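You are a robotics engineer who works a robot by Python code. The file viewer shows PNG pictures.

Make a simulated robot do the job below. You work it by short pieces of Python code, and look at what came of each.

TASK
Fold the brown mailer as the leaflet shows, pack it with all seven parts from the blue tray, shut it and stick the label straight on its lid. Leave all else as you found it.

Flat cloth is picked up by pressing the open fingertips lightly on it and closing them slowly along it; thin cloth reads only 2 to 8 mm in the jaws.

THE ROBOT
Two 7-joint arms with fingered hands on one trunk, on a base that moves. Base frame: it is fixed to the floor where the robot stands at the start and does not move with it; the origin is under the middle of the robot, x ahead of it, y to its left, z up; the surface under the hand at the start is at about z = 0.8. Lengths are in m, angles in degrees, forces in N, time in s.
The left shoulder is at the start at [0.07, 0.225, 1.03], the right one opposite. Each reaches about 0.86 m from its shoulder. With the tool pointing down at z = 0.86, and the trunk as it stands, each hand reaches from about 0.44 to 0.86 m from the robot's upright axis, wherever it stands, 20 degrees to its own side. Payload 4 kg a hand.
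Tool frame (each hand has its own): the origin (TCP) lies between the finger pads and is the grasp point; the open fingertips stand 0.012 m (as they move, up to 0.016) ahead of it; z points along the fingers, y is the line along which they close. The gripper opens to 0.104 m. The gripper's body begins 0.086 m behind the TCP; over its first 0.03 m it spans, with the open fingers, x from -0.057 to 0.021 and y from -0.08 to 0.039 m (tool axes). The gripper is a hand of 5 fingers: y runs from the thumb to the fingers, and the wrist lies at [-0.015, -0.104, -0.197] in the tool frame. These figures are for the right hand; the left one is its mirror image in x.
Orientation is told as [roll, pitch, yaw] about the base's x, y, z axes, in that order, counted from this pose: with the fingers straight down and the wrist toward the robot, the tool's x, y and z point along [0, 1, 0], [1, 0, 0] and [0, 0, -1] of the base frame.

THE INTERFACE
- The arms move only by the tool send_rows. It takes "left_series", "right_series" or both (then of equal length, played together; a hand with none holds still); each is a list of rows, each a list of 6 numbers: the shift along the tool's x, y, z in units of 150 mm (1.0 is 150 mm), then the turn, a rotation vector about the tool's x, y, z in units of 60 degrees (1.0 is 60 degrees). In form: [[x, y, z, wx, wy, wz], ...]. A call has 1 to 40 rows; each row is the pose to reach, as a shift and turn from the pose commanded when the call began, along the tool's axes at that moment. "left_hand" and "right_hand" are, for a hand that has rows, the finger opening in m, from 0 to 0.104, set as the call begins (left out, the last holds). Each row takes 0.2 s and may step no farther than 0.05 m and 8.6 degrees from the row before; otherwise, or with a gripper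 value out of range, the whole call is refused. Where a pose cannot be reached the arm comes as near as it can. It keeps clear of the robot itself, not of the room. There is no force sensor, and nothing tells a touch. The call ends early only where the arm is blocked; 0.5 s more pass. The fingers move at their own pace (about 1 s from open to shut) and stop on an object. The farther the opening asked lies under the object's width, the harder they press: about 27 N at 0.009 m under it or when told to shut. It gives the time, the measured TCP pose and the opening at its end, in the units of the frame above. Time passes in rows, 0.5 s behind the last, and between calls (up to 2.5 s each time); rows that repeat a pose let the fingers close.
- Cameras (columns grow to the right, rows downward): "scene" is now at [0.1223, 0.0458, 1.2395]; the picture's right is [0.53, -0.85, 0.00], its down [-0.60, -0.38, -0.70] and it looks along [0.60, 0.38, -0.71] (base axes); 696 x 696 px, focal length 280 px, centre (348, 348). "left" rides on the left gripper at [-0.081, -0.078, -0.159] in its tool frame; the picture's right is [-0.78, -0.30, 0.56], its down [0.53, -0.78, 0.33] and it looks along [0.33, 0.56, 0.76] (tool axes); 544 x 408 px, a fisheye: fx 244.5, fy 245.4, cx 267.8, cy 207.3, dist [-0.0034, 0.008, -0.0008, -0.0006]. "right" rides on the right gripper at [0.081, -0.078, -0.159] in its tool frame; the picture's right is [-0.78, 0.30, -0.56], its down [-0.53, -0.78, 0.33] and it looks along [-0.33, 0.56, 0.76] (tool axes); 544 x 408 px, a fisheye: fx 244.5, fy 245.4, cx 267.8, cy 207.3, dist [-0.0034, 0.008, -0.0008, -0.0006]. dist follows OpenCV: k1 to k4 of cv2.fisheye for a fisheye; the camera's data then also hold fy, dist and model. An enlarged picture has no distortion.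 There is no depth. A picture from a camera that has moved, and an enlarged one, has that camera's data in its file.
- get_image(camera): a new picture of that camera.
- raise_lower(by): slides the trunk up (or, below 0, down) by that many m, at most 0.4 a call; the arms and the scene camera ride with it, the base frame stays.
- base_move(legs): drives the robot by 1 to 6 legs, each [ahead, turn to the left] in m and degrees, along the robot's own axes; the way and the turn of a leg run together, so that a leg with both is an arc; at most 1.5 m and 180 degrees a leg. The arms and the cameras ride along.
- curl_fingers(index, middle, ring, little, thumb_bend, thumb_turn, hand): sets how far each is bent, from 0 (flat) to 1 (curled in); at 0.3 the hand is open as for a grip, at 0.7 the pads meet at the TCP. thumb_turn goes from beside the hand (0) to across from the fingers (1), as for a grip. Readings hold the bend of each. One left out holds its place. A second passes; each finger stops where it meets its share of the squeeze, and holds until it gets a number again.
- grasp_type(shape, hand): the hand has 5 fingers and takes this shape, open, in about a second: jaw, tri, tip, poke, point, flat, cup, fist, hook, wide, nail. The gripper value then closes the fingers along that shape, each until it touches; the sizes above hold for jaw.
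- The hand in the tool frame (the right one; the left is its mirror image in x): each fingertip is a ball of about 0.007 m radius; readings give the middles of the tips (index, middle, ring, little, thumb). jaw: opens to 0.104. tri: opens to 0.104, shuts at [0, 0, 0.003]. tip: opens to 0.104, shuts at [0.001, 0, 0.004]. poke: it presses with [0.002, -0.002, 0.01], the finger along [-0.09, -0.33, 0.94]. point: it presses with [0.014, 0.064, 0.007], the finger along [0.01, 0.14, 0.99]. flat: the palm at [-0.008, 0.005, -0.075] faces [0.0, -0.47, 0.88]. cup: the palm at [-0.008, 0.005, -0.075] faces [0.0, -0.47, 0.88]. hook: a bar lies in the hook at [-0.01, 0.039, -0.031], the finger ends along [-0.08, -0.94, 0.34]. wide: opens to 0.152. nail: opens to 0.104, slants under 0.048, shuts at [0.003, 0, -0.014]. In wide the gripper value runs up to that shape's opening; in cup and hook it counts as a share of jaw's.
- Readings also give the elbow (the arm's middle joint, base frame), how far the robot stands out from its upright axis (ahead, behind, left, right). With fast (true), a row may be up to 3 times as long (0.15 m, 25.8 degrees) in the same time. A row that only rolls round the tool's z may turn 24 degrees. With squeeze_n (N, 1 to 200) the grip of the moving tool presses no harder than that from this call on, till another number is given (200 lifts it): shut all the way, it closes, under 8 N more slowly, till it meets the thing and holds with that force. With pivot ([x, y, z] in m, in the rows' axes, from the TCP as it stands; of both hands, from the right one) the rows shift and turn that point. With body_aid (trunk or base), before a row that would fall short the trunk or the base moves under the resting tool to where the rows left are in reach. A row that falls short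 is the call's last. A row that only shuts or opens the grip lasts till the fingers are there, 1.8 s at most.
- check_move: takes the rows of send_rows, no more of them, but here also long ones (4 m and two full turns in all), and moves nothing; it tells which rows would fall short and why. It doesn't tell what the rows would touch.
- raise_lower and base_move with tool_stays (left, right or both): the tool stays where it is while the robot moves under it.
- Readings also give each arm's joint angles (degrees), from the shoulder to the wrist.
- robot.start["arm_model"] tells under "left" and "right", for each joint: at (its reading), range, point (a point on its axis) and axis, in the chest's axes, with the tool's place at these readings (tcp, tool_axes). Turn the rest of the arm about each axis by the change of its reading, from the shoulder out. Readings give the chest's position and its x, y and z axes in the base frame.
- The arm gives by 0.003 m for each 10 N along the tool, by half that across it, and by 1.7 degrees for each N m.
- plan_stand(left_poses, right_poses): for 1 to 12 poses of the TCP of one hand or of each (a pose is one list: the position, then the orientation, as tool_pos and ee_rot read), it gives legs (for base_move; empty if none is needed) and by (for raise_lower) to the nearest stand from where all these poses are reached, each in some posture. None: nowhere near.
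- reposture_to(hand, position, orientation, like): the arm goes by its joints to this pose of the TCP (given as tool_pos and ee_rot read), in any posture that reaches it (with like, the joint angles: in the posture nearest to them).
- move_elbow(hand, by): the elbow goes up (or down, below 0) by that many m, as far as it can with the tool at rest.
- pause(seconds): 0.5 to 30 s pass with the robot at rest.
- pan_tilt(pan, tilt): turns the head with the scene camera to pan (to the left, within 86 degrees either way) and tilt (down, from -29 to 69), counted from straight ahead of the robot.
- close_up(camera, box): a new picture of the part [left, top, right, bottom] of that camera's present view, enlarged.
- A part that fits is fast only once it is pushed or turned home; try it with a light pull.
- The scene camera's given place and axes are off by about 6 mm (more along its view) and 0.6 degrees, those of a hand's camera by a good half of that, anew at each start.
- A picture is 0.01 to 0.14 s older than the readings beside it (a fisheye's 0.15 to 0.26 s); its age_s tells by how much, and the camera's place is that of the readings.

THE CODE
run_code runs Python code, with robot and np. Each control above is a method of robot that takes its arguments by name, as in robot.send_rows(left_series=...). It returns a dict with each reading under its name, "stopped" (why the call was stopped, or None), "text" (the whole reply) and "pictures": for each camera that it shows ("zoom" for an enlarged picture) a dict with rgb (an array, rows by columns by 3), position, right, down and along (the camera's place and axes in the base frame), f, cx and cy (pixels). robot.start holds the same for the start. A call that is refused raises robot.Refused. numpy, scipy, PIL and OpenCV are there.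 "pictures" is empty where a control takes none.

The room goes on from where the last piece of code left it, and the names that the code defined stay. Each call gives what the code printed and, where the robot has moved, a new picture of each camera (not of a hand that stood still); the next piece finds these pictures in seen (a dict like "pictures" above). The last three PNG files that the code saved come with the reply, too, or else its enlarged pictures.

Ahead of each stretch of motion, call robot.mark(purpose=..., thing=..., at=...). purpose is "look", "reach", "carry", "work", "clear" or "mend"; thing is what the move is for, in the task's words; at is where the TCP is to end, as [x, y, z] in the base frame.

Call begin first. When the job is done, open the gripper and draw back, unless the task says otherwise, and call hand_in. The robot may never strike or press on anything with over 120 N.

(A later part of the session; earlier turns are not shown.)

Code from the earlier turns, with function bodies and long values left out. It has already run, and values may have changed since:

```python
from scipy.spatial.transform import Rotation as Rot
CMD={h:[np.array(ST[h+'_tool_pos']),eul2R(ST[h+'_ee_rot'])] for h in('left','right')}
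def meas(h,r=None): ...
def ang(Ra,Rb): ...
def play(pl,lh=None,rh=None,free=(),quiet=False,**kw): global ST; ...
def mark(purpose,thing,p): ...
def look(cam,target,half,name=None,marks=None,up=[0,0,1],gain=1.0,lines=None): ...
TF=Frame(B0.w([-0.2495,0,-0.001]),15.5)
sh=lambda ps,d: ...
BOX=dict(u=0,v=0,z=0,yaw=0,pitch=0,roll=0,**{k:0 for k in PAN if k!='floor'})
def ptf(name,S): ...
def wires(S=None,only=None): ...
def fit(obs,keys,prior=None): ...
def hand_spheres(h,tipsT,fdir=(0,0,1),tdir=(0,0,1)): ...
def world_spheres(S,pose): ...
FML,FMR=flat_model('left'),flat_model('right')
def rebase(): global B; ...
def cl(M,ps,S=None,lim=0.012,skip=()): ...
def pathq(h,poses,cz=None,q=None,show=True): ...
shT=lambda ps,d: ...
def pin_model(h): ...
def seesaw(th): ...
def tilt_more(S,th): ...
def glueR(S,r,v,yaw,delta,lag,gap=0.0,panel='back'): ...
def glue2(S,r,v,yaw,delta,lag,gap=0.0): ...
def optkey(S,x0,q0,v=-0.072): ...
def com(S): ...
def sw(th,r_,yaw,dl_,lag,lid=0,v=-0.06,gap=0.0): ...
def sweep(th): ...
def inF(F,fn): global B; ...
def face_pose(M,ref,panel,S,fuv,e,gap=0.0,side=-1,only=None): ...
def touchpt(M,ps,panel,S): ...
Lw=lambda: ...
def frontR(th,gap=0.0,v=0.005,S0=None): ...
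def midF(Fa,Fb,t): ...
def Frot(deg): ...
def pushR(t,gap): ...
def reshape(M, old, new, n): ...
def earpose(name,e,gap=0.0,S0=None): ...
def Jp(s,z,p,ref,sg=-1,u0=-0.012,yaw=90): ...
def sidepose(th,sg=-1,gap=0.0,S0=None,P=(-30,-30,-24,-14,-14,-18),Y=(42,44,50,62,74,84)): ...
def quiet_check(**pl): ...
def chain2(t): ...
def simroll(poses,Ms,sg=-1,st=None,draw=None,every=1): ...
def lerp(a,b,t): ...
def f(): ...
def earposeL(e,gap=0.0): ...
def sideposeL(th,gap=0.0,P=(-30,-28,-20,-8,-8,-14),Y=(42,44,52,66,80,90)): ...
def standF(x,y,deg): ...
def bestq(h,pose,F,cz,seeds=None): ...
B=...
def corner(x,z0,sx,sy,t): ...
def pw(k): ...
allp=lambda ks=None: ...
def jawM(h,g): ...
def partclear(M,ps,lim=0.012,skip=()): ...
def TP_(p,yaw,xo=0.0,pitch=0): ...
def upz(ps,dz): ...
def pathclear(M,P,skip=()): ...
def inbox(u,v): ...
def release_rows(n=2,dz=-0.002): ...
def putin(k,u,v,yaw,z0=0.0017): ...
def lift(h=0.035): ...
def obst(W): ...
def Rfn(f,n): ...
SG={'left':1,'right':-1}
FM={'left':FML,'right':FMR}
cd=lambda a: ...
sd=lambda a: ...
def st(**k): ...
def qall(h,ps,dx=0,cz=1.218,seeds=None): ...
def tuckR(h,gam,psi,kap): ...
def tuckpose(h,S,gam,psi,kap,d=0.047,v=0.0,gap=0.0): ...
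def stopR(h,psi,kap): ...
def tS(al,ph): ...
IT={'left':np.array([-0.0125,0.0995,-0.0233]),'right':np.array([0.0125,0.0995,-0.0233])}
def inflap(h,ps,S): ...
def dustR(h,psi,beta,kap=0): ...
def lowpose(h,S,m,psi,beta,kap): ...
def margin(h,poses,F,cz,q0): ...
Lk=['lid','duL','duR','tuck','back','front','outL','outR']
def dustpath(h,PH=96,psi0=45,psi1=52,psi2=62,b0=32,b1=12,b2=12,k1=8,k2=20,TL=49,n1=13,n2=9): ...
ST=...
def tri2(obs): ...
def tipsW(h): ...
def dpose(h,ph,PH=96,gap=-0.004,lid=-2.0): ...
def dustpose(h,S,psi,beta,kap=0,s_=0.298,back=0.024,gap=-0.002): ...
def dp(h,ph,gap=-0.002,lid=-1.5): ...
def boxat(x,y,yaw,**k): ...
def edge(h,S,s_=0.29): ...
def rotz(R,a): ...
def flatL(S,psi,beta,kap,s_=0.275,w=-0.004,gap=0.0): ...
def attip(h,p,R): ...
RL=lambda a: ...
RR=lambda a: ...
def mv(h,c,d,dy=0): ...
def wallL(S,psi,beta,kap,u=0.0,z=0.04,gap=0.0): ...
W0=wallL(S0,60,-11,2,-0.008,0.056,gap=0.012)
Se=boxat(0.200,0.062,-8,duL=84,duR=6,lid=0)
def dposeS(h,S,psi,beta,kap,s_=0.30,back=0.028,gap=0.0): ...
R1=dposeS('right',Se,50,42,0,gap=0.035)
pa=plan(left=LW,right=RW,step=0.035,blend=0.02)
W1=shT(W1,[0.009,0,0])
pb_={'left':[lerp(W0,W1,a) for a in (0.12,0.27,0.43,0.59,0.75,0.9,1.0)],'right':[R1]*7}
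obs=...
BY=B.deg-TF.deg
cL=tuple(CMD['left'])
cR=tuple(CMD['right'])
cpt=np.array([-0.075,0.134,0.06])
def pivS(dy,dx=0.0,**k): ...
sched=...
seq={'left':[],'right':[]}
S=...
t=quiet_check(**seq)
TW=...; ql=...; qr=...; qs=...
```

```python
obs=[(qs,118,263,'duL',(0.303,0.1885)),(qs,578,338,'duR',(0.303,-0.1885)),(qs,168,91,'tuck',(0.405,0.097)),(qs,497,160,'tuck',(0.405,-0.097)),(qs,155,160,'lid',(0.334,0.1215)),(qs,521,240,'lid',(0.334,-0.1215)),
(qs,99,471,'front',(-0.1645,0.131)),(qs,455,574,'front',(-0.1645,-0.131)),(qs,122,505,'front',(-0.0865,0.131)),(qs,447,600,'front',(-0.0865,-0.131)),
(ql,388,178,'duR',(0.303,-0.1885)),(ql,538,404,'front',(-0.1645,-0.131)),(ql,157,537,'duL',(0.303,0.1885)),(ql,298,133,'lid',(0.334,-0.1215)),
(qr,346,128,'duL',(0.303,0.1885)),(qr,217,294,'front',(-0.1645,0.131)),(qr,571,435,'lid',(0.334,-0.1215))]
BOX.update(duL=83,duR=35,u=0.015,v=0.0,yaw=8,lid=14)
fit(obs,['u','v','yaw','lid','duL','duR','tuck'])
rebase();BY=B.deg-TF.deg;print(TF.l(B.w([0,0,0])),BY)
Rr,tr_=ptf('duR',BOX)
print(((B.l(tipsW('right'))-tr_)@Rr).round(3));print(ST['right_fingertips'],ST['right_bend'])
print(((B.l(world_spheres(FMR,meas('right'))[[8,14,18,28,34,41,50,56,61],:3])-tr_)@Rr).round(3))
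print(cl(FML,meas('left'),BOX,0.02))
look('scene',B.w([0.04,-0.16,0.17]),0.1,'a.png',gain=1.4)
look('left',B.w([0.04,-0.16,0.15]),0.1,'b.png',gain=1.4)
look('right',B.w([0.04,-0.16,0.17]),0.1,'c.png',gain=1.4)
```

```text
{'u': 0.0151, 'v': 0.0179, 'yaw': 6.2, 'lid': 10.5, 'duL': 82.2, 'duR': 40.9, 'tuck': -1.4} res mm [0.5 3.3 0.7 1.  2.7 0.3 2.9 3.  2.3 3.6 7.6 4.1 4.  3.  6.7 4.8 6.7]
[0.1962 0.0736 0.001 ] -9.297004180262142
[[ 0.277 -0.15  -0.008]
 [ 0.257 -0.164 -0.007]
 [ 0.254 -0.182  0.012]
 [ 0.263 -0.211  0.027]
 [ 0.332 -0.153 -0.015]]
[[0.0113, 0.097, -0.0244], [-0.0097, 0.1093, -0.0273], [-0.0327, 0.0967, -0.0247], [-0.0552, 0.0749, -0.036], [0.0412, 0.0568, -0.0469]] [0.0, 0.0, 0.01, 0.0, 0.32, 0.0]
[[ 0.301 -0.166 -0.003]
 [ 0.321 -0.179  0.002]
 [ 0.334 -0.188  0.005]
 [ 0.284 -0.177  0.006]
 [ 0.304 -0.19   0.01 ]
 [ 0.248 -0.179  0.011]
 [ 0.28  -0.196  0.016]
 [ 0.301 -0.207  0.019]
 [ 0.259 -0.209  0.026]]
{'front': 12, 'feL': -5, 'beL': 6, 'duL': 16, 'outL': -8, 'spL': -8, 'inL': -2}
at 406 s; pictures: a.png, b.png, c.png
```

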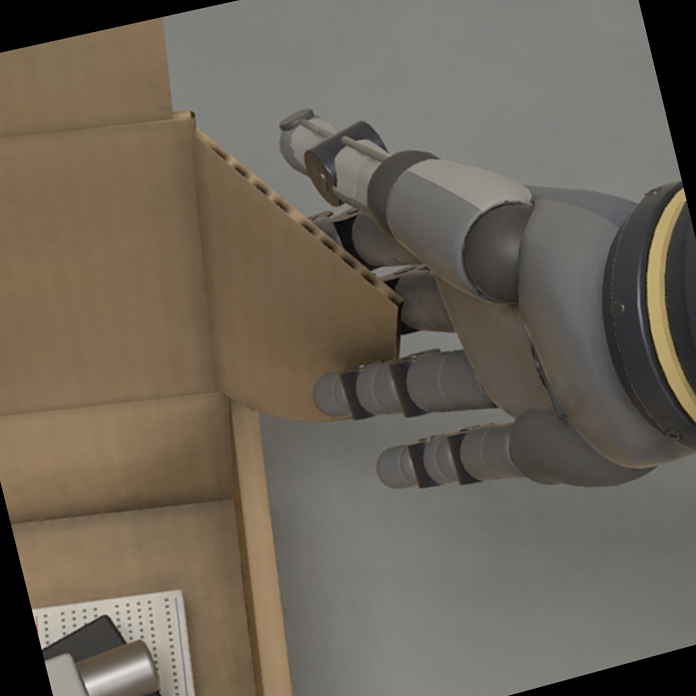

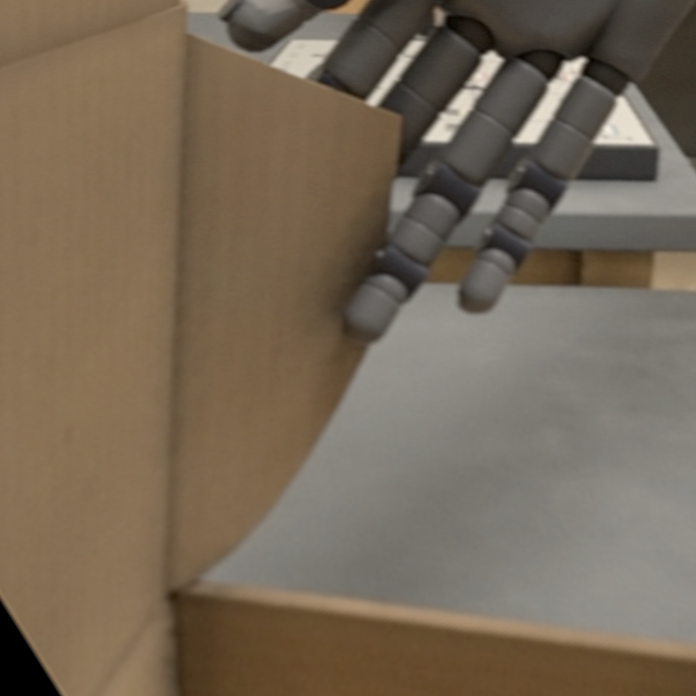

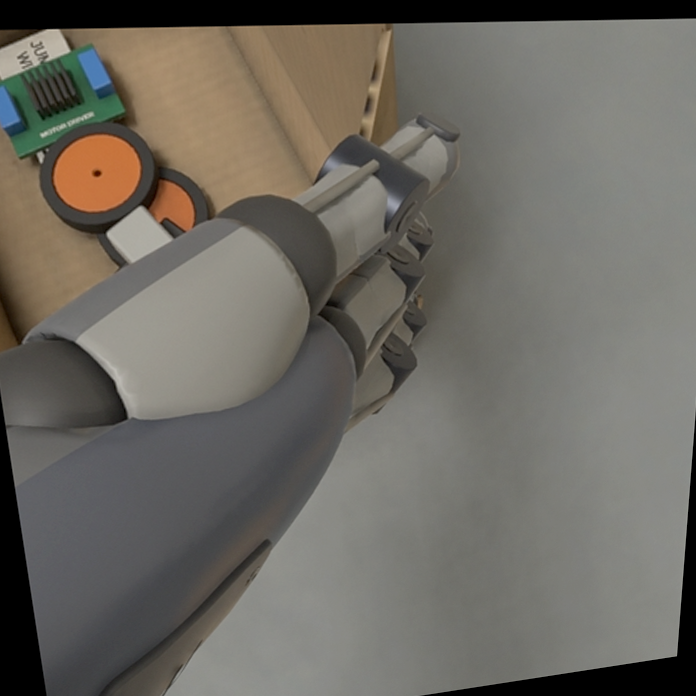

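```python
cL=tuple(CMD['left']);cR=tuple(CMD['right'])
S2=st(duR=25,lid=6.5)
PR=dposeS('right',S2,52,40,2,s_=0.296,back=0.017,gap=0.007)
r0=B.l(cR[0]+cR[1]@IT['right']);tr=B.l(PR[0]+PR[1]@IT['right']);print(r0,tr,ang(cR[1],PR[1]))
RR=lambda a:lerp(cR,PR,a)[1]
seq={'right':[attip('right',r0+(tr-r0)*a+np.array([d,0,0]),RR(g)) for a,d,g in((0.2,0.002,0.2),(0.5,0.003,0.5),(0.8,0.002,0.8),(1,0,1))]}
t=quiet_check(**seq);print(t)
if 'every row' in t:
    mark('mend','dust flaps of the mailer',PR[0])
    play(seq)
    TW=np.vstack([tipsW('left'),tipsW('right')]);S=S2
    qs=look('scene',B.w([0.04,0,0.13]),0.25,'a.png',gain=1.3,marks=TW,lines=wires(S,Lk))
    ql=look('left',B.w([0.04,-0.14,0.15]),0.13,'b.png',gain=1.3,marks=TW,lines=wires(S,Lk))
    qr=look('right',B.w([0.02,0.0,0.13]),0.2,'c.png',gain=1.3,marks=TW,lines=wires(S,Lk))
```

```text
[ 0.068  -0.1424  0.1839] [ 0.0767 -0.1884  0.1935] 18.43231901092856
every row is in reach
right at [-0.0099 -0.1747  0.2486] err mm [0.5 0.7 1.7] deg 0.6 gap 0.0 q [ 32  68 -54 129  78 -42  99] chest 1.314
at 407 s; pictures: scene, right, a.png, b.png, c.png
```

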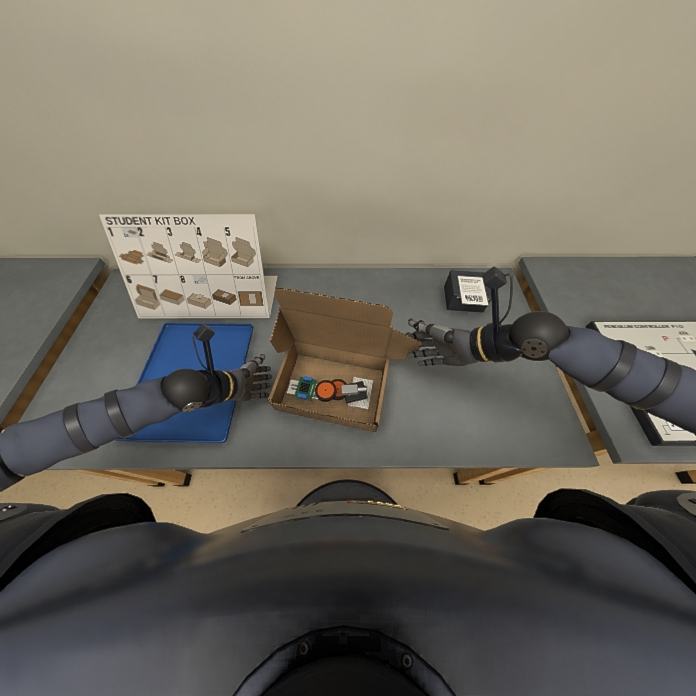

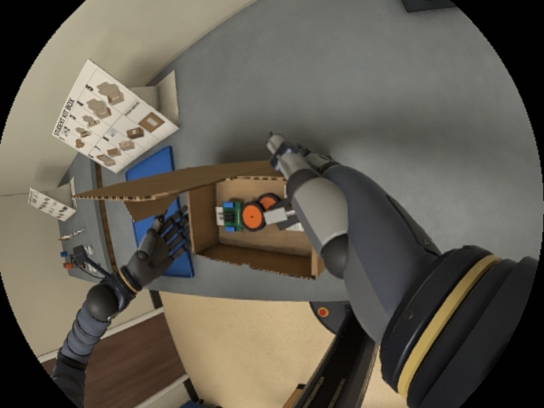

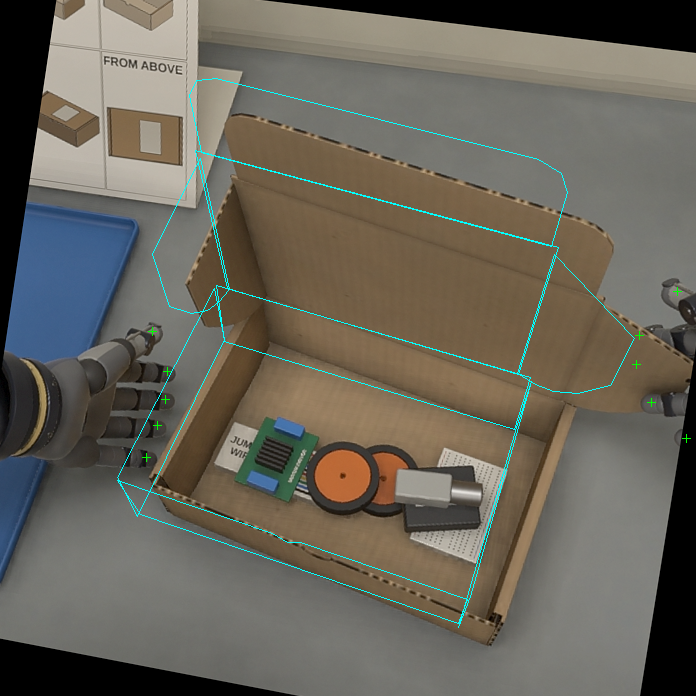

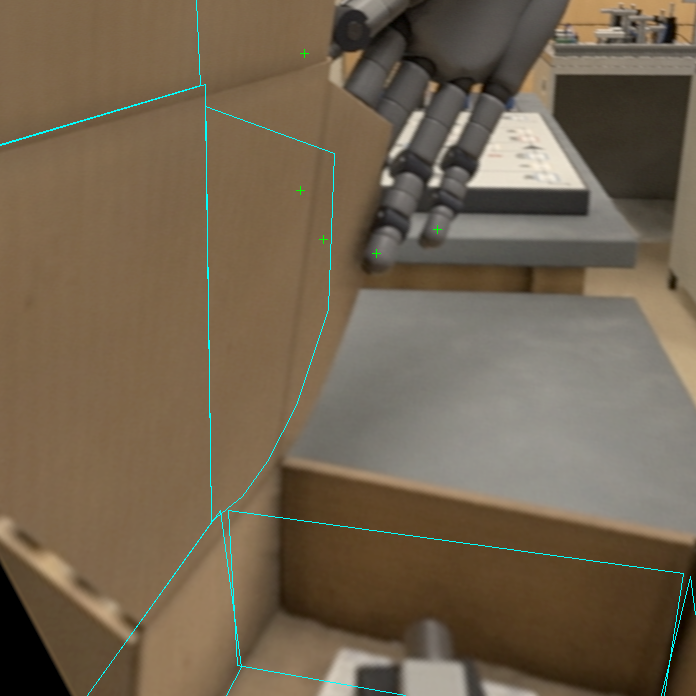

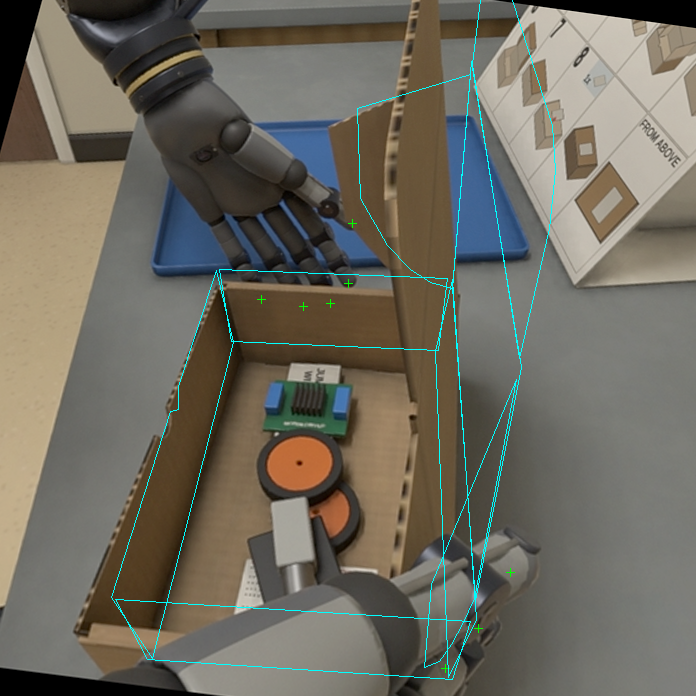

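```python
qa=look('scene',B.w([0.05,-0.2,0.17]),0.09,'a.png',gain=1.4,marks=tipsW('right'))
qb=look('left',B.w([0.04,-0.2,0.18]),0.075,'b.png',gain=1.4,marks=tipsW('right'))
qc=look('right',B.w([0.05,-0.2,0.19]),0.07,'c.png',gain=1.4,marks=tipsW('right'))
print(ST['right_fingertips'],ST['right_bend'])
```

```text
[[0.0118, 0.0937, -0.0222], [-0.0088, 0.1029, -0.0165], [-0.034, 0.0952, -0.0207], [-0.0552, 0.0749, -0.036], [0.0412, 0.0568, -0.0469]] [0.01, 0.02, 0.02, 0.0, 0.32, 0.0]
at 407 s; pictures: a.png, b.png, c.png
```

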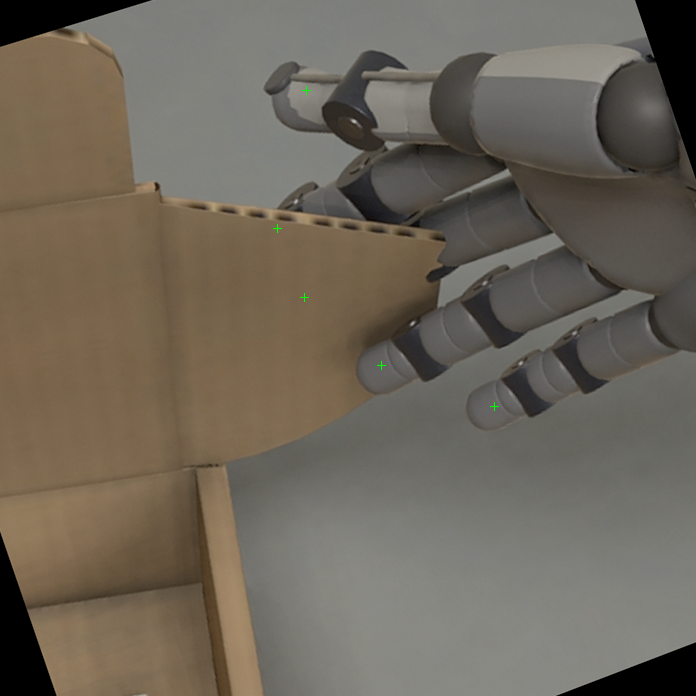

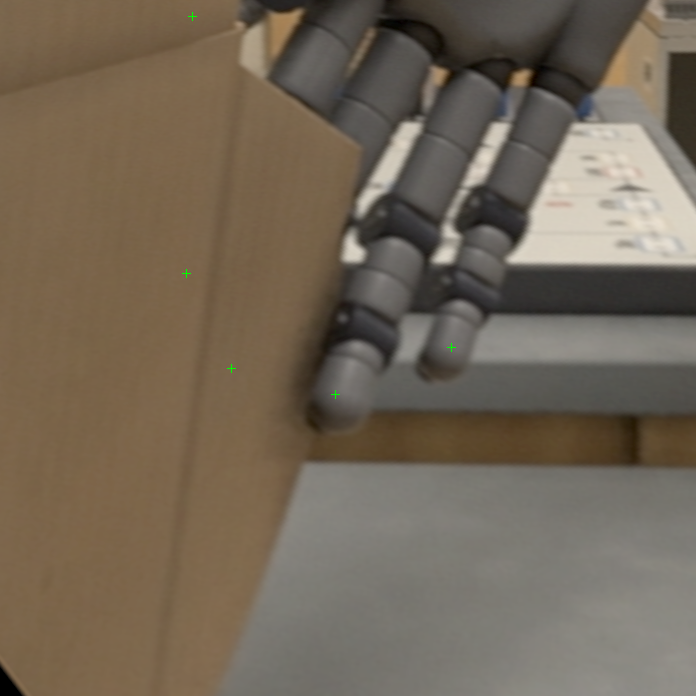

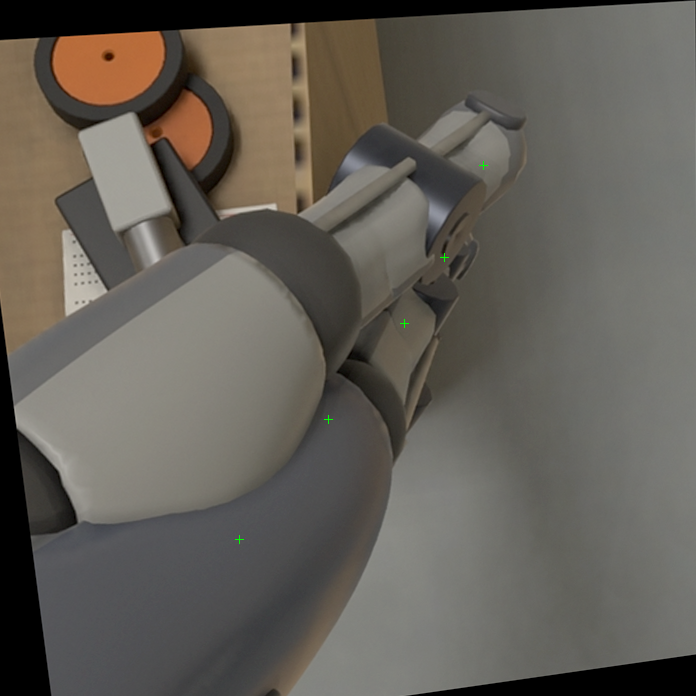

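```python
mark('mend','dust flaps of the mailer',sh(CMD['right'],[0.035,-0.05,0])[0])
ST=robot.curl_fingers(ring=0.42,little=0.42,hand='right');print(ST['right_fingertips'],ST['right_bend'])
cR=tuple(CMD['right'])
tipR=B.l(cR[0]+cR[1]@IT['right']);Rn=dustR('right',52,58,2)
P1=attip('right',tipR+[0.012,-0.052,0.0],Rn)
seq={'right':[attip('right',tipR+np.array(d),lerp(cR,P1,g)[1]) for d,g in(([0.005,-0.006,0],0.1),([0.013,-0.02,0],0.4),([0.015,-0.038,0],0.75),([0.012,-0.052,0],1))]}
t=quiet_check(**seq);print(t)
if 'every row' in t:
    play(seq)
    TW=np.vstack([tipsW('left'),tipsW('right')])
    qs=look('scene',B.w([0.04,-0.04,0.13]),0.27,'a.png',gain=1.3,marks=TW)
    ql=look('left',B.w([0.04,-0.14,0.14]),0.2,'b.png',gain=1.3,marks=TW)
    qr=look('right',B.w([0.02,-0.06,0.13]),0.22,'c.png',gain=1.3,marks=TW)
```

```text
[[0.0102, 0.0911, -0.0178], [-0.0059, 0.1009, -0.0133], [-0.0348, 0.0833, -0.0114], [-0.05, 0.0597, -0.0208], [0.0412, 0.0568, -0.0469]] [0.04, 0.04, 0.13, 0.25, 0.33, 0.05]
every row is in reach
right at [ 0.0014 -0.2551  0.2463] err mm [ 0.1 -0.   0.3] deg 0.4 gap 0.0392 q [ 32  72 -49 114 111 -56  54] chest 1.314
at 410 s; pictures: scene, right, a.png, b.png, c.png
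```

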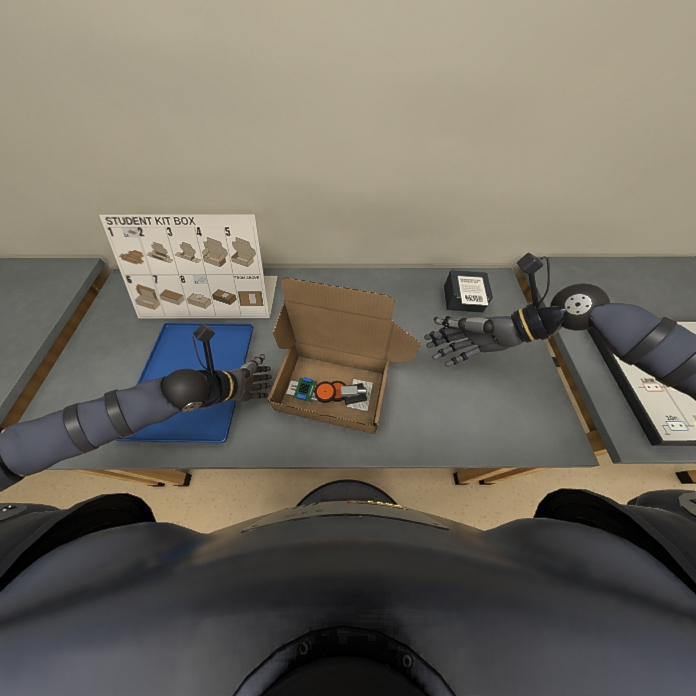

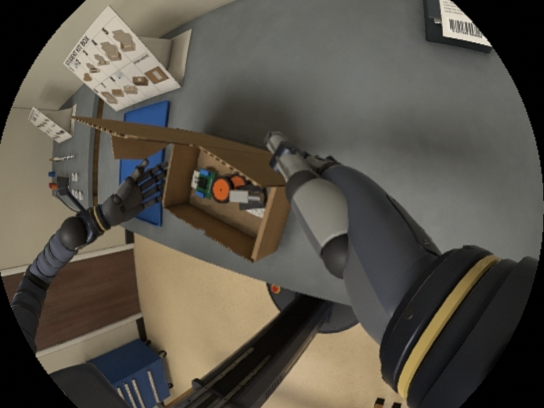

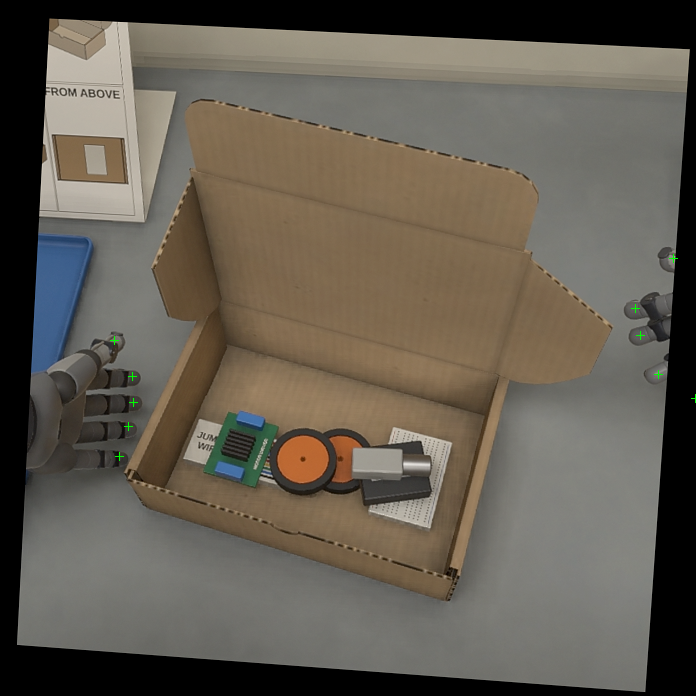

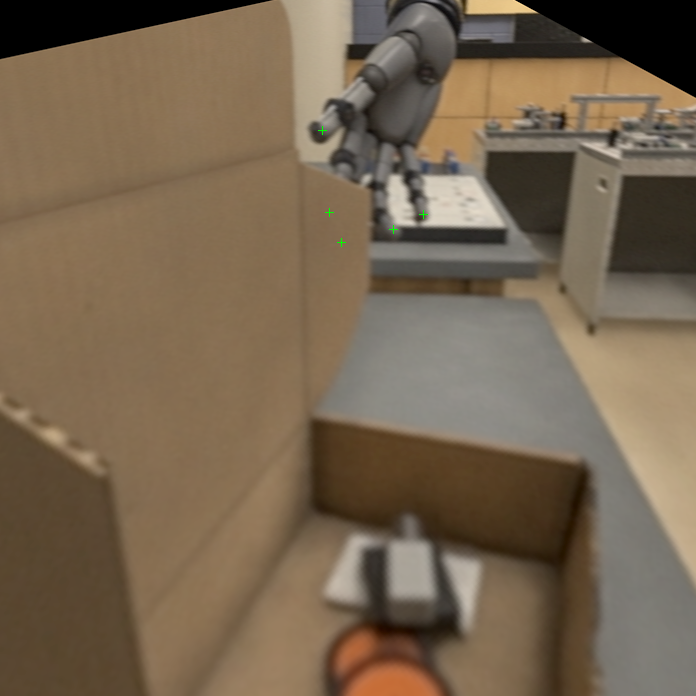

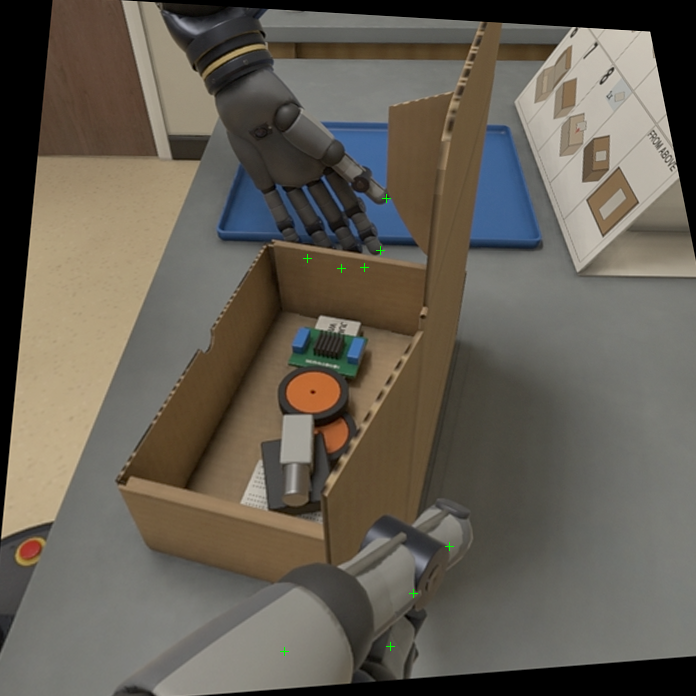

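```python
print(ST['right_fingertips'],ST['right_bend'])
obs=[(qs,153,270,'duL',(0.303,0.1885)),(qs,612,327,'duR',(0.303,-0.1885)),(qs,212,100,'tuck',(0.405,0.097)),(qs,514,169,'tuck',(0.405,-0.097)),(qs,191,170,'lid',(0.334,0.1215)),(qs,530,251,'lid',(0.334,-0.1215)),
(qs,125,472,'front',(-0.1645,0.131)),(qs,458,579,'front',(-0.1645,-0.131)),(qs,148,508,'front',(-0.0865,0.131)),(qs,451,602,'front',(-0.0865,-0.131)),
(ql,367,187,'duR',(0.303,-0.1885)),(ql,369,288,'duR',(0.238,-0.1885)),(ql,593,463,'front',(-0.1645,-0.131)),(ql,103,470,'duL',(0.303,0.1885)),(ql,297,150,'lid',(0.334,-0.1215)),
(qr,389,106,'duL',(0.303,0.1885)),(qr,269,243,'front',(-0.1645,0.131)),(qr,117,483,'front',(-0.1645,-0.131)),(qr,423,316,'lid',(0.334,-0.1215)),(qr,324,494,'duR',(0.303,-0.1885))]
BOX.update(duL=83,duR=20,u=-0.005,v=-0.03,yaw=-3,lid=5)
fit(obs,['u','v','yaw','lid','duL','duR','tuck'])
rebase();BY=B.deg-TF.deg;print(TF.l(B.w([0,0,0])),BY)
for h in SG: print(h,B.l(tipsW(h)).round(3).tolist())
Rr,tr_=ptf('duR',BOX);print(((B.l(tipsW('right'))-tr_)@Rr).round(3))
```

```text
[[0.0109, 0.0905, -0.0178], [-0.013, 0.1006, -0.0138], [-0.03, 0.0676, -0.0041], [-0.0478, 0.0443, -0.0126], [0.0412, 0.0568, -0.0469]] [0.04, 0.05, 0.24, 0.42, 0.33, 0.05]
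{'u': -0.004, 'v': -0.0297, 'yaw': -4.4, 'lid': 6.2, 'duL': 82.4, 'duR': 19.2, 'tuck': -4.5} res mm [0.6 2.5 0.3 0.7 0.5 1.7 6.5 2.8 1.6 4.1 4.6 2.7 1.  3.5 1.7 8.1 2.7 2.6 4.6 2.7]
[0.1874 0.045  0.001 ] -13.70783117528398
left [[0.002, 0.171, 0.062], [-0.012, 0.169, 0.041], [-0.034, 0.165, 0.039], [-0.065, 0.155, 0.05], [0.004, 0.176, 0.115]]
right [[0.098, -0.203, 0.197], [0.094, -0.214, 0.173], [0.059, -0.228, 0.182], [0.043, -0.253, 0.19], [0.106, -0.211, 0.25]]
[[ 0.284 -0.195 -0.039]
 [ 0.261 -0.207 -0.037]
 [ 0.271 -0.231 -0.009]
 [ 0.279 -0.26  -0.002]
 [ 0.336 -0.2   -0.051]]
at 410 s; pictures: none, as the robot has not moved
```

```python
IT['right']=np.array([0.0109,0.0905,-0.0178])
FMR2=hand_spheres('right',ST['right_fingertips'],fdir=[[0,0.8,0.6],[0,0.8,0.6],[0,0.2,0.98],[0,-0.4,0.92]],tdir=(0.2,0.84,0.5))
cL=tuple(CMD['left']);cR=tuple(CMD['right']);l0=BOX['lid']
cpt=np.array([-0.065,0.134,0.05])
def facep(h,S,m,psi,beta,kap):
    R,t=ptf('duL' if h=='left' else 'duR',S);return attip(h,R@np.array([m[0],SG[h]*(0.12+m[1]),m[2]])+t,rotz(dustR(h,psi,beta,kap),S['yaw']))
sched=[(19,0,0,0,0.054,-0.024),(19,0,0,0,0.052,-0.0105),(25,2,0,0,0.052,-0.0095),(33,5,0,0,0.052,-0.009),(42,7,1,0.001,0.052,-0.009),(51,7,3,0.003,0.052,-0.009),(58,6.5,5,0.005,0.052,-0.009),(62,6,6,0.006,0.052,-0.009)]
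seq={'left':[],'right':[]};cL2=sh(cL,[0,-0.0135,0])
for i,(ph,tl_,dy,dx,w_,n_) in enumerate(sched):
    S=pivS(dy,dx,duR=ph,lid=l0+tl_)
    seq['right'].append(facep('right',S,(0.285,w_,n_),52,max(22,80-ph*0.9),2+ph/20))
    c=lerp(cL,cL2,0.6) if i==0 else cL2
    seq['left'].append(shT(c,[dx,0,0]))
    Rr,tr_=ptf('duR',S);p=seq['right'][-1];print(ph,((B.l(p[0]+np.array(ST['right_fingertips'])@p[1].T)-tr_)@Rr)[:3].round(3).tolist())
t=quiet_check(**seq);print(t)
if 'every row' in t:
    mark('work','dust flaps of the mailer',seq['right'][-1][0])
    play(seq)
    TW=np.vstack([tipsW('left'),tipsW('right')])
    qs=look('scene',B.w([0.05,0,0.13]),0.25,'a.png',gain=1.3,marks=TW,lines=wires(S,Lk))
    ql=look('left',B.w([0.05,-0.08,0.14]),0.2,'b.png',gain=1.3,marks=TW,lines=wires(S,Lk))
    qr=look('right',B.w([0.02,0.02,0.13]),0.2,'c.png',gain=1.3,marks=TW,lines=wires(S,Lk))
```

```text
19 [[0.285, -0.174, -0.024], [0.261, -0.185, -0.022], [0.271, -0.211, 0.005]]
19 [[0.285, -0.172, -0.01], [0.261, -0.183, -0.009], [0.271, -0.209, 0.019]]
25 [[0.285, -0.172, -0.009], [0.262, -0.184, -0.007], [0.273, -0.209, 0.02]]
33 [[0.285, -0.172, -0.009], [0.262, -0.185, -0.005], [0.275, -0.21, 0.02]]
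42 [[0.285, -0.172, -0.009], [0.263, -0.185, -0.005], [0.277, -0.211, 0.02]]
51 [[0.285, -0.172, -0.009], [0.263, -0.186, -0.005], [0.278, -0.211, 0.019]]
58 [[0.285, -0.172, -0.009], [0.263, -0.186, -0.006], [0.278, -0.212, 0.019]]
62 [[0.285, -0.172, -0.009], [0.263, -0.186, -0.006], [0.278, -0.212, 0.018]]
every row is in reach
left at [-0.0263  0.0878  0.1212] err mm [-1.6 -0.3  0.5] deg 0.5 gap 0.0961 q [ 21  61 -61 121  36 -38 144] chest 1.315
right at [-0.0062 -0.1205  0.2436] err mm [-0.2 -1.4  1.1] deg 0.7 gap 0.0392 q [ 24  64 -53 137  46 -43 133] chest 1.315
at 412 s; pictures: scene, right, left, a.png, b.png, c.png
```

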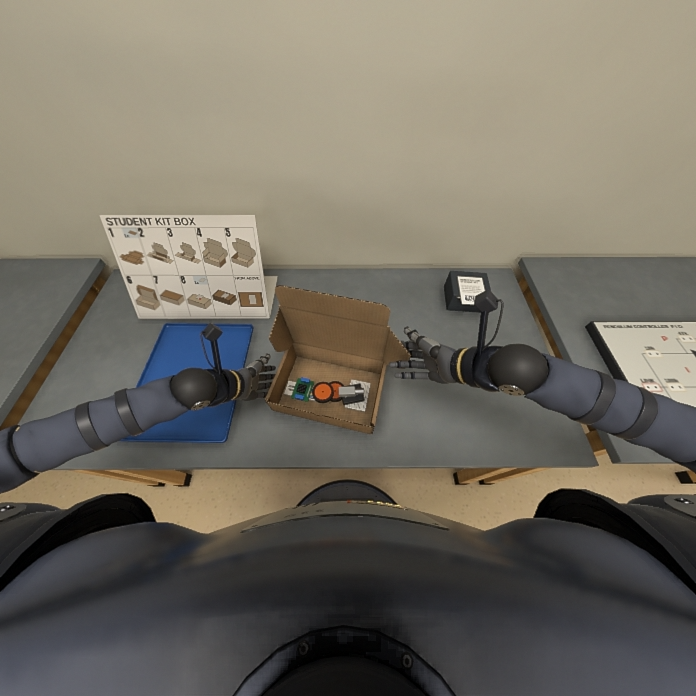

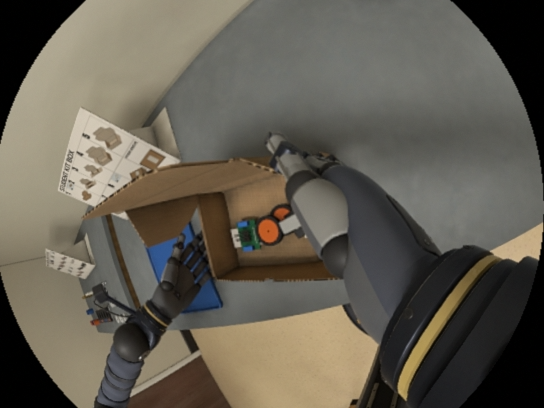

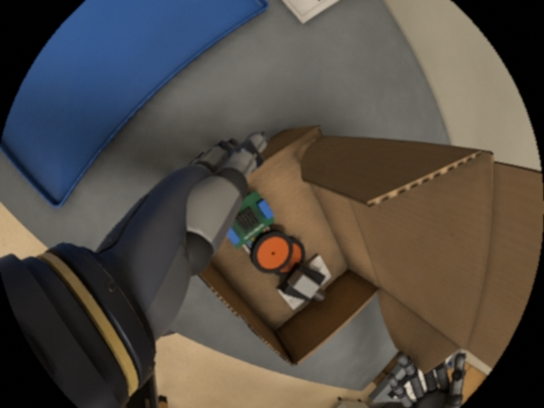

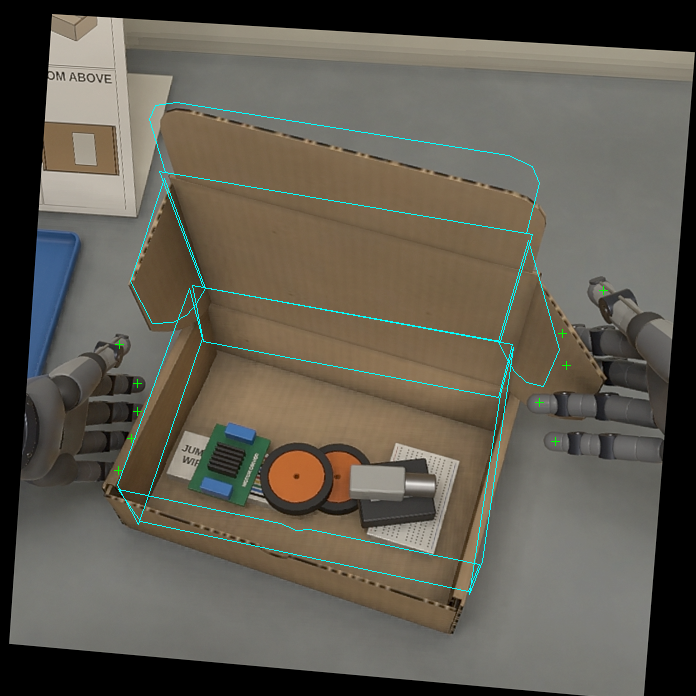

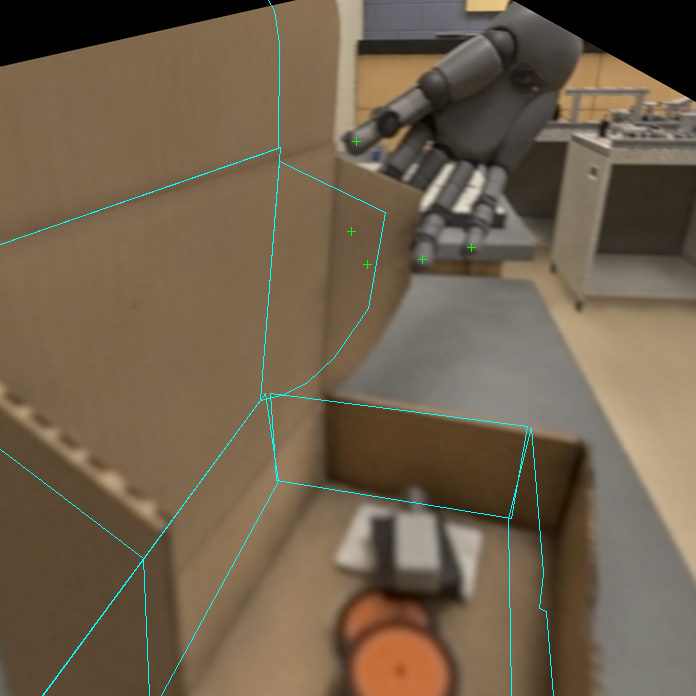

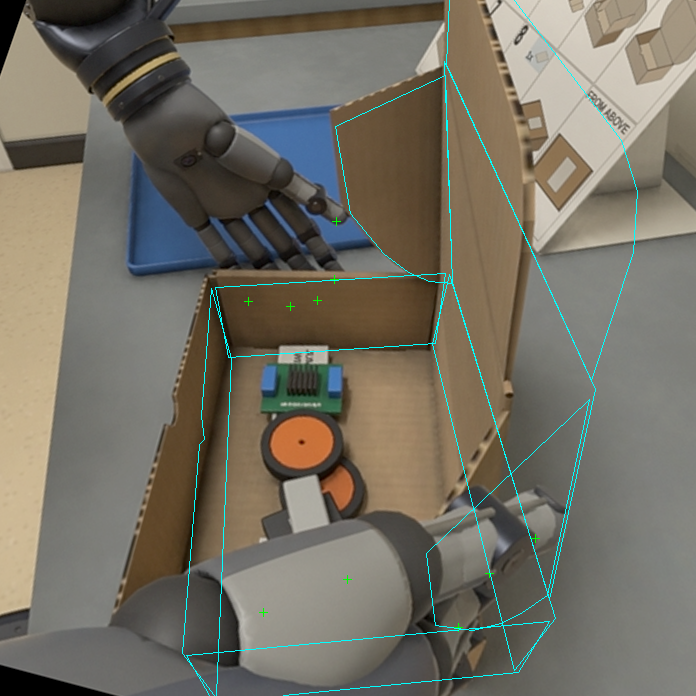

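```python
obs=[(qs,129,283,'duL',(0.303,0.1885)),(qs,603,384,'duR',(0.303,-0.1885)),(qs,186,110,'tuck',(0.405,0.097)),(qs,516,191,'tuck',(0.405,-0.097)),(qs,170,175,'lid',(0.334,0.1215)),(qs,540,274,'lid',(0.334,-0.1215)),
(qs,104,489,'front',(-0.1645,0.131)),(qs,462,610,'front',(-0.1645,-0.131)),(qs,129,527,'front',(-0.0865,0.131)),(qs,454,634,'front',(-0.0865,-0.131)),
(ql,421,193,'duR',(0.303,-0.1885)),(ql,590,445,'front',(-0.1645,-0.131)),(ql,168,523,'duL',(0.303,0.1885)),(ql,334,140,'lid',(0.334,-0.1215)),
(qr,331,110,'duL',(0.303,0.1885)),(qr,208,273,'front',(-0.1645,0.131)),(qr,508,393,'lid',(0.334,-0.1215))]
BOX.update(duR=45,lid=12)
fit(obs,['u','v','yaw','lid','duL','duR','tuck'])
rebase();BY=B.deg-TF.deg;print(TF.l(B.w([0,0,0])),BY)
for h in SG: print(h,B.l(tipsW(h)).round(3).tolist(),ST[h+'_fingertips'])
Rr,tr_=ptf('duR',BOX);print(((B.l(tipsW('right'))-tr_)@Rr).round(3))
look('scene',B.w([0.04,-0.16,0.17]),0.09,'a.png',gain=1.4,marks=tipsW('right'))
look('left',B.w([0.04,-0.16,0.15]),0.09,'b.png',gain=1.4,marks=tipsW('right'))
look('scene',B.w([0.075,-0.128,0.083]),0.03,'c.png',gain=1.5)
```

```text
{'u': -0.0006, 'v': 0.0066, 'yaw': -0.4, 'lid': 10.6, 'duL': 81.7, 'duR': 38.1, 'tuck': -2.5} res mm [0.7 4.1 0.9 0.7 1.1 0.7 3.4 3.5 0.9 4.3 3.3 0.3 4.5 3.3 7.9 6.7 6.5]
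[0.1884 0.0515 0.001 ] -14.0703300067717
left [[0.007, 0.153, 0.061], [-0.008, 0.151, 0.04], [-0.03, 0.146, 0.038], [-0.062, 0.14, 0.049], [0.009, 0.158, 0.115]] [[-0.0115, 0.0959, -0.0236], [0.0113, 0.106, -0.0197], [0.0321, 0.098, -0.024], [0.055, 0.0755, -0.036], [-0.0409, 0.0574, -0.0466]]
right [[0.071, -0.147, 0.191], [0.063, -0.156, 0.168], [0.023, -0.144, 0.179], [-0.004, -0.159, 0.185], [0.073, -0.161, 0.244]] [[0.0111, 0.0918, -0.0178], [-0.0128, 0.1033, -0.0177], [-0.0285, 0.067, -0.0021], [-0.0478, 0.0443, -0.0126], [0.0412, 0.0568, -0.0469]]
[[ 0.28  -0.146 -0.011]
 [ 0.258 -0.16  -0.008]
 [ 0.273 -0.174  0.029]
 [ 0.283 -0.202  0.04 ]
 [ 0.333 -0.152 -0.026]]
at 412 s; pictures: a.png, b.png, c.png
```

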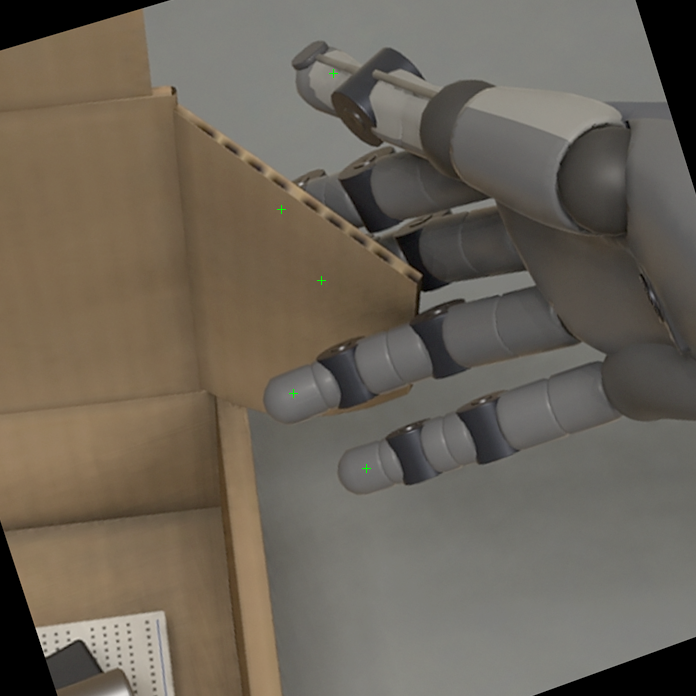

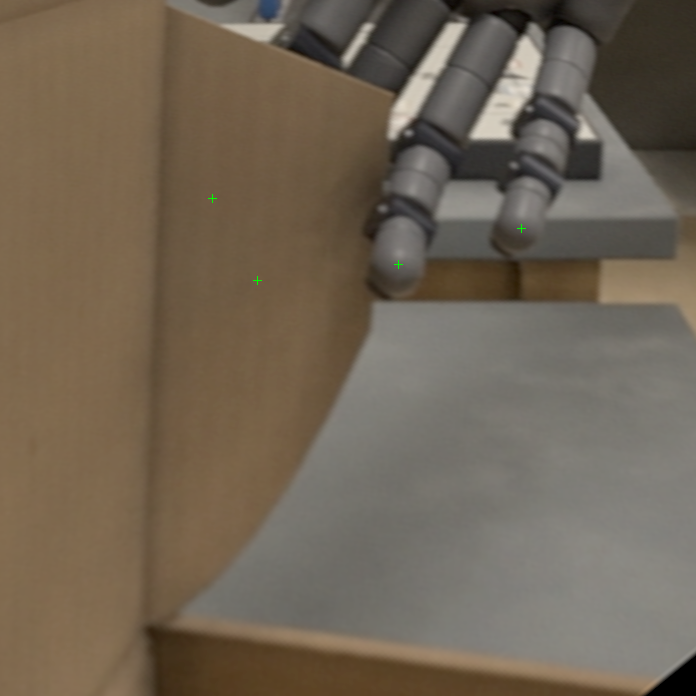

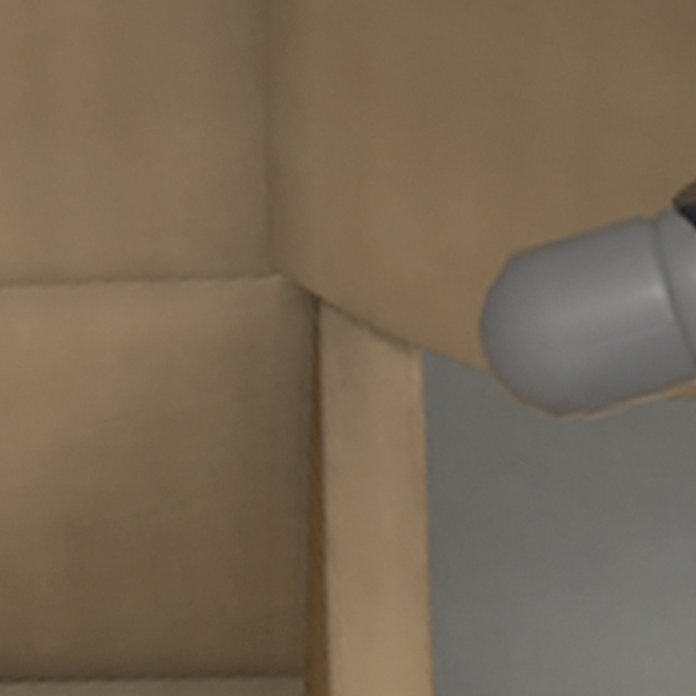

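```python
za=look('scene',B.w([0.08,-0.128,0.083]),0.022,'a.png',gain=1.6)
zb=look('left',B.w([0.08,-0.128,0.083]),0.022,'b.png',gain=1.6)
zc=look('right',B.w([0.07,0.125,0.083]),0.03,'c.png',gain=1.6)
for z in(za,zb,zc): print(B.l(np.array(z['position'])))
```

```text
[-0.2829 -0.1185  0.716 ]
[-0.0491  0.1876  0.2824]
[ 0.0256 -0.24    0.399 ]
at 412 s; pictures: a.png, b.png, c.png
```

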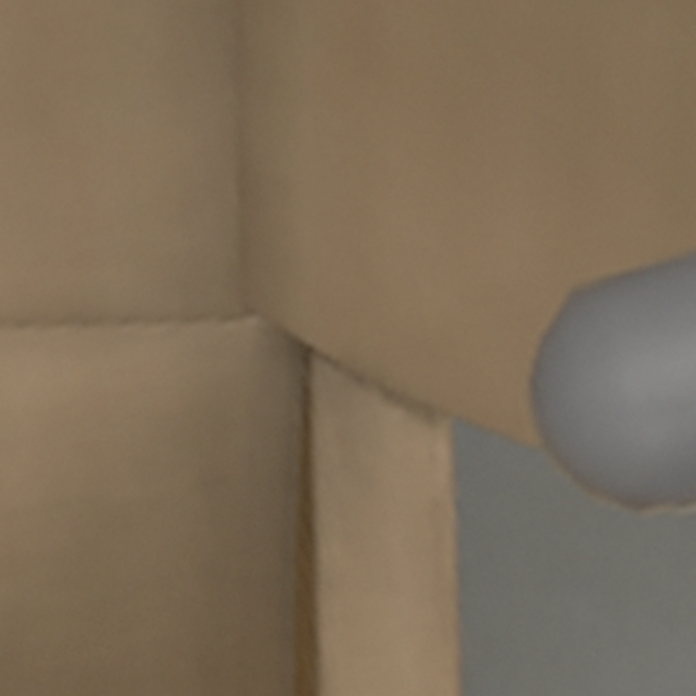

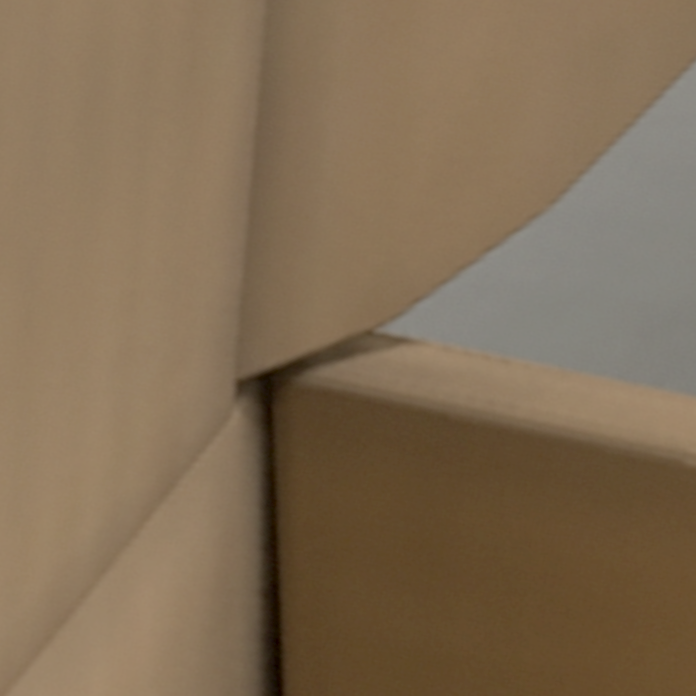

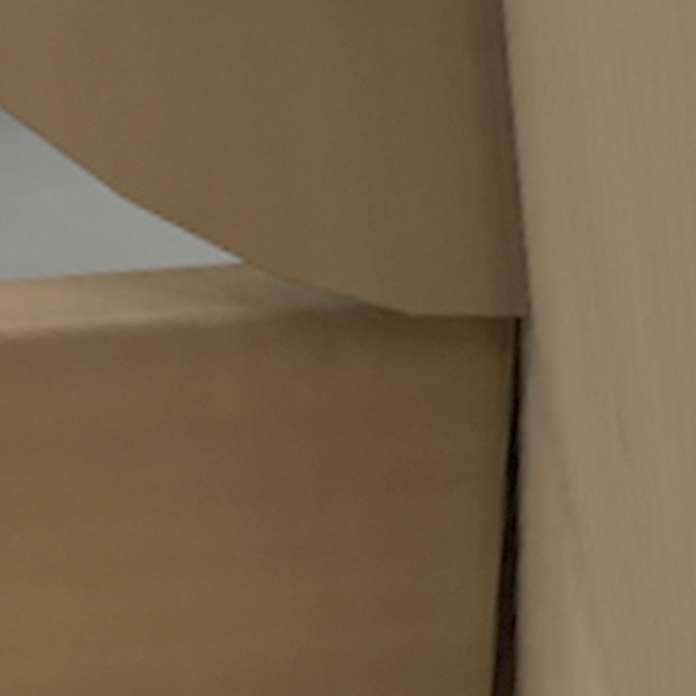

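```python
cR=tuple(CMD['right']);tipR=B.l(cR[0]+cR[1]@IT['right'])
Sr=st(duR=23,lid=6.5)
P1=facep('right',Sr,(0.287,0.055,-0.02),50,58,3);t1=B.l(P1[0]+P1[1]@IT['right']);print(tipR,t1,ang(cR[1],P1[1]))
seq={'right':[attip('right',tipR+np.array(d),lerp(cR,P1,g)[1]) for d,g in(([0.01,-0.004,0],0.12),([0.022,-0.012,0.001],0.34),([0.027,-0.024,0.003],0.57),([0.02,-0.033,0.004],0.8))]+[P1]}
print(quiet_check(**seq))
sched=[(23,6.5,-0.0105),(29,9,-0.0095),(37,12,-0.009),(46,14,-0.009),(55,14,-0.009),(64,13,-0.009),(73,12,-0.009),(81,11,-0.009),(86,10.5,-0.009)]
F_=[facep('right',st(duR=ph,lid=l),(0.287,0.054,n_),50,np.interp(ph,[23,64,86],[58,36,32]),3+ph/20) for ph,l,n_ in sched]
print(quiet_check(right=seq['right']+F_));pathq('right',(seq['right']+F_)[::2])
print([B.l(p[0]+p[1]@IT['right']).round(3).tolist() for p in F_])
```

```text
[ 0.0698 -0.1446  0.1902] [ 0.0828 -0.1781  0.1992] 27.529284384016997
every row is in reach
every row is in reach
[ 25  65 -52 133  55 -40 123] er 0.000 mg 10 elbow [-0.13 -0.61  0.38]
[ 32  71 -56 125  89 -37  86] er 0.000 mg 19 elbow [-0.13 -0.63  0.42]
[ 32  73 -53 121 105 -44  62] er 0.000 mg 23 elbow [-0.13 -0.63  0.43]
[ 29  75 -54 126 100 -38  69] er 0.000 mg 17 elbow [-0.14 -0.64  0.43]
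[ 25  76 -58 135  74 -28  97] er 0.000 mg 9 elbow [-0.15 -0.64  0.43]
[ 15  70 -52 141  43 -33 128] er 0.000 mg 3 elbow [-0.16 -0.63  0.39]
[  9  63 -46 142  36 -40 132] er 0.000 mg 1 elbow [-0.17 -0.62  0.36]
[[0.074, -0.173, 0.199], [0.063, -0.171, 0.197], [0.049, -0.168, 0.195], [0.038, -0.163, 0.192], [0.032, -0.158, 0.191], [0.029, -0.151, 0.191], [0.026, -0.144, 0.191], [0.025, -0.137, 0.192], [0.025, -0.132, 0.193]]
at 412 s; pictures: scene
```

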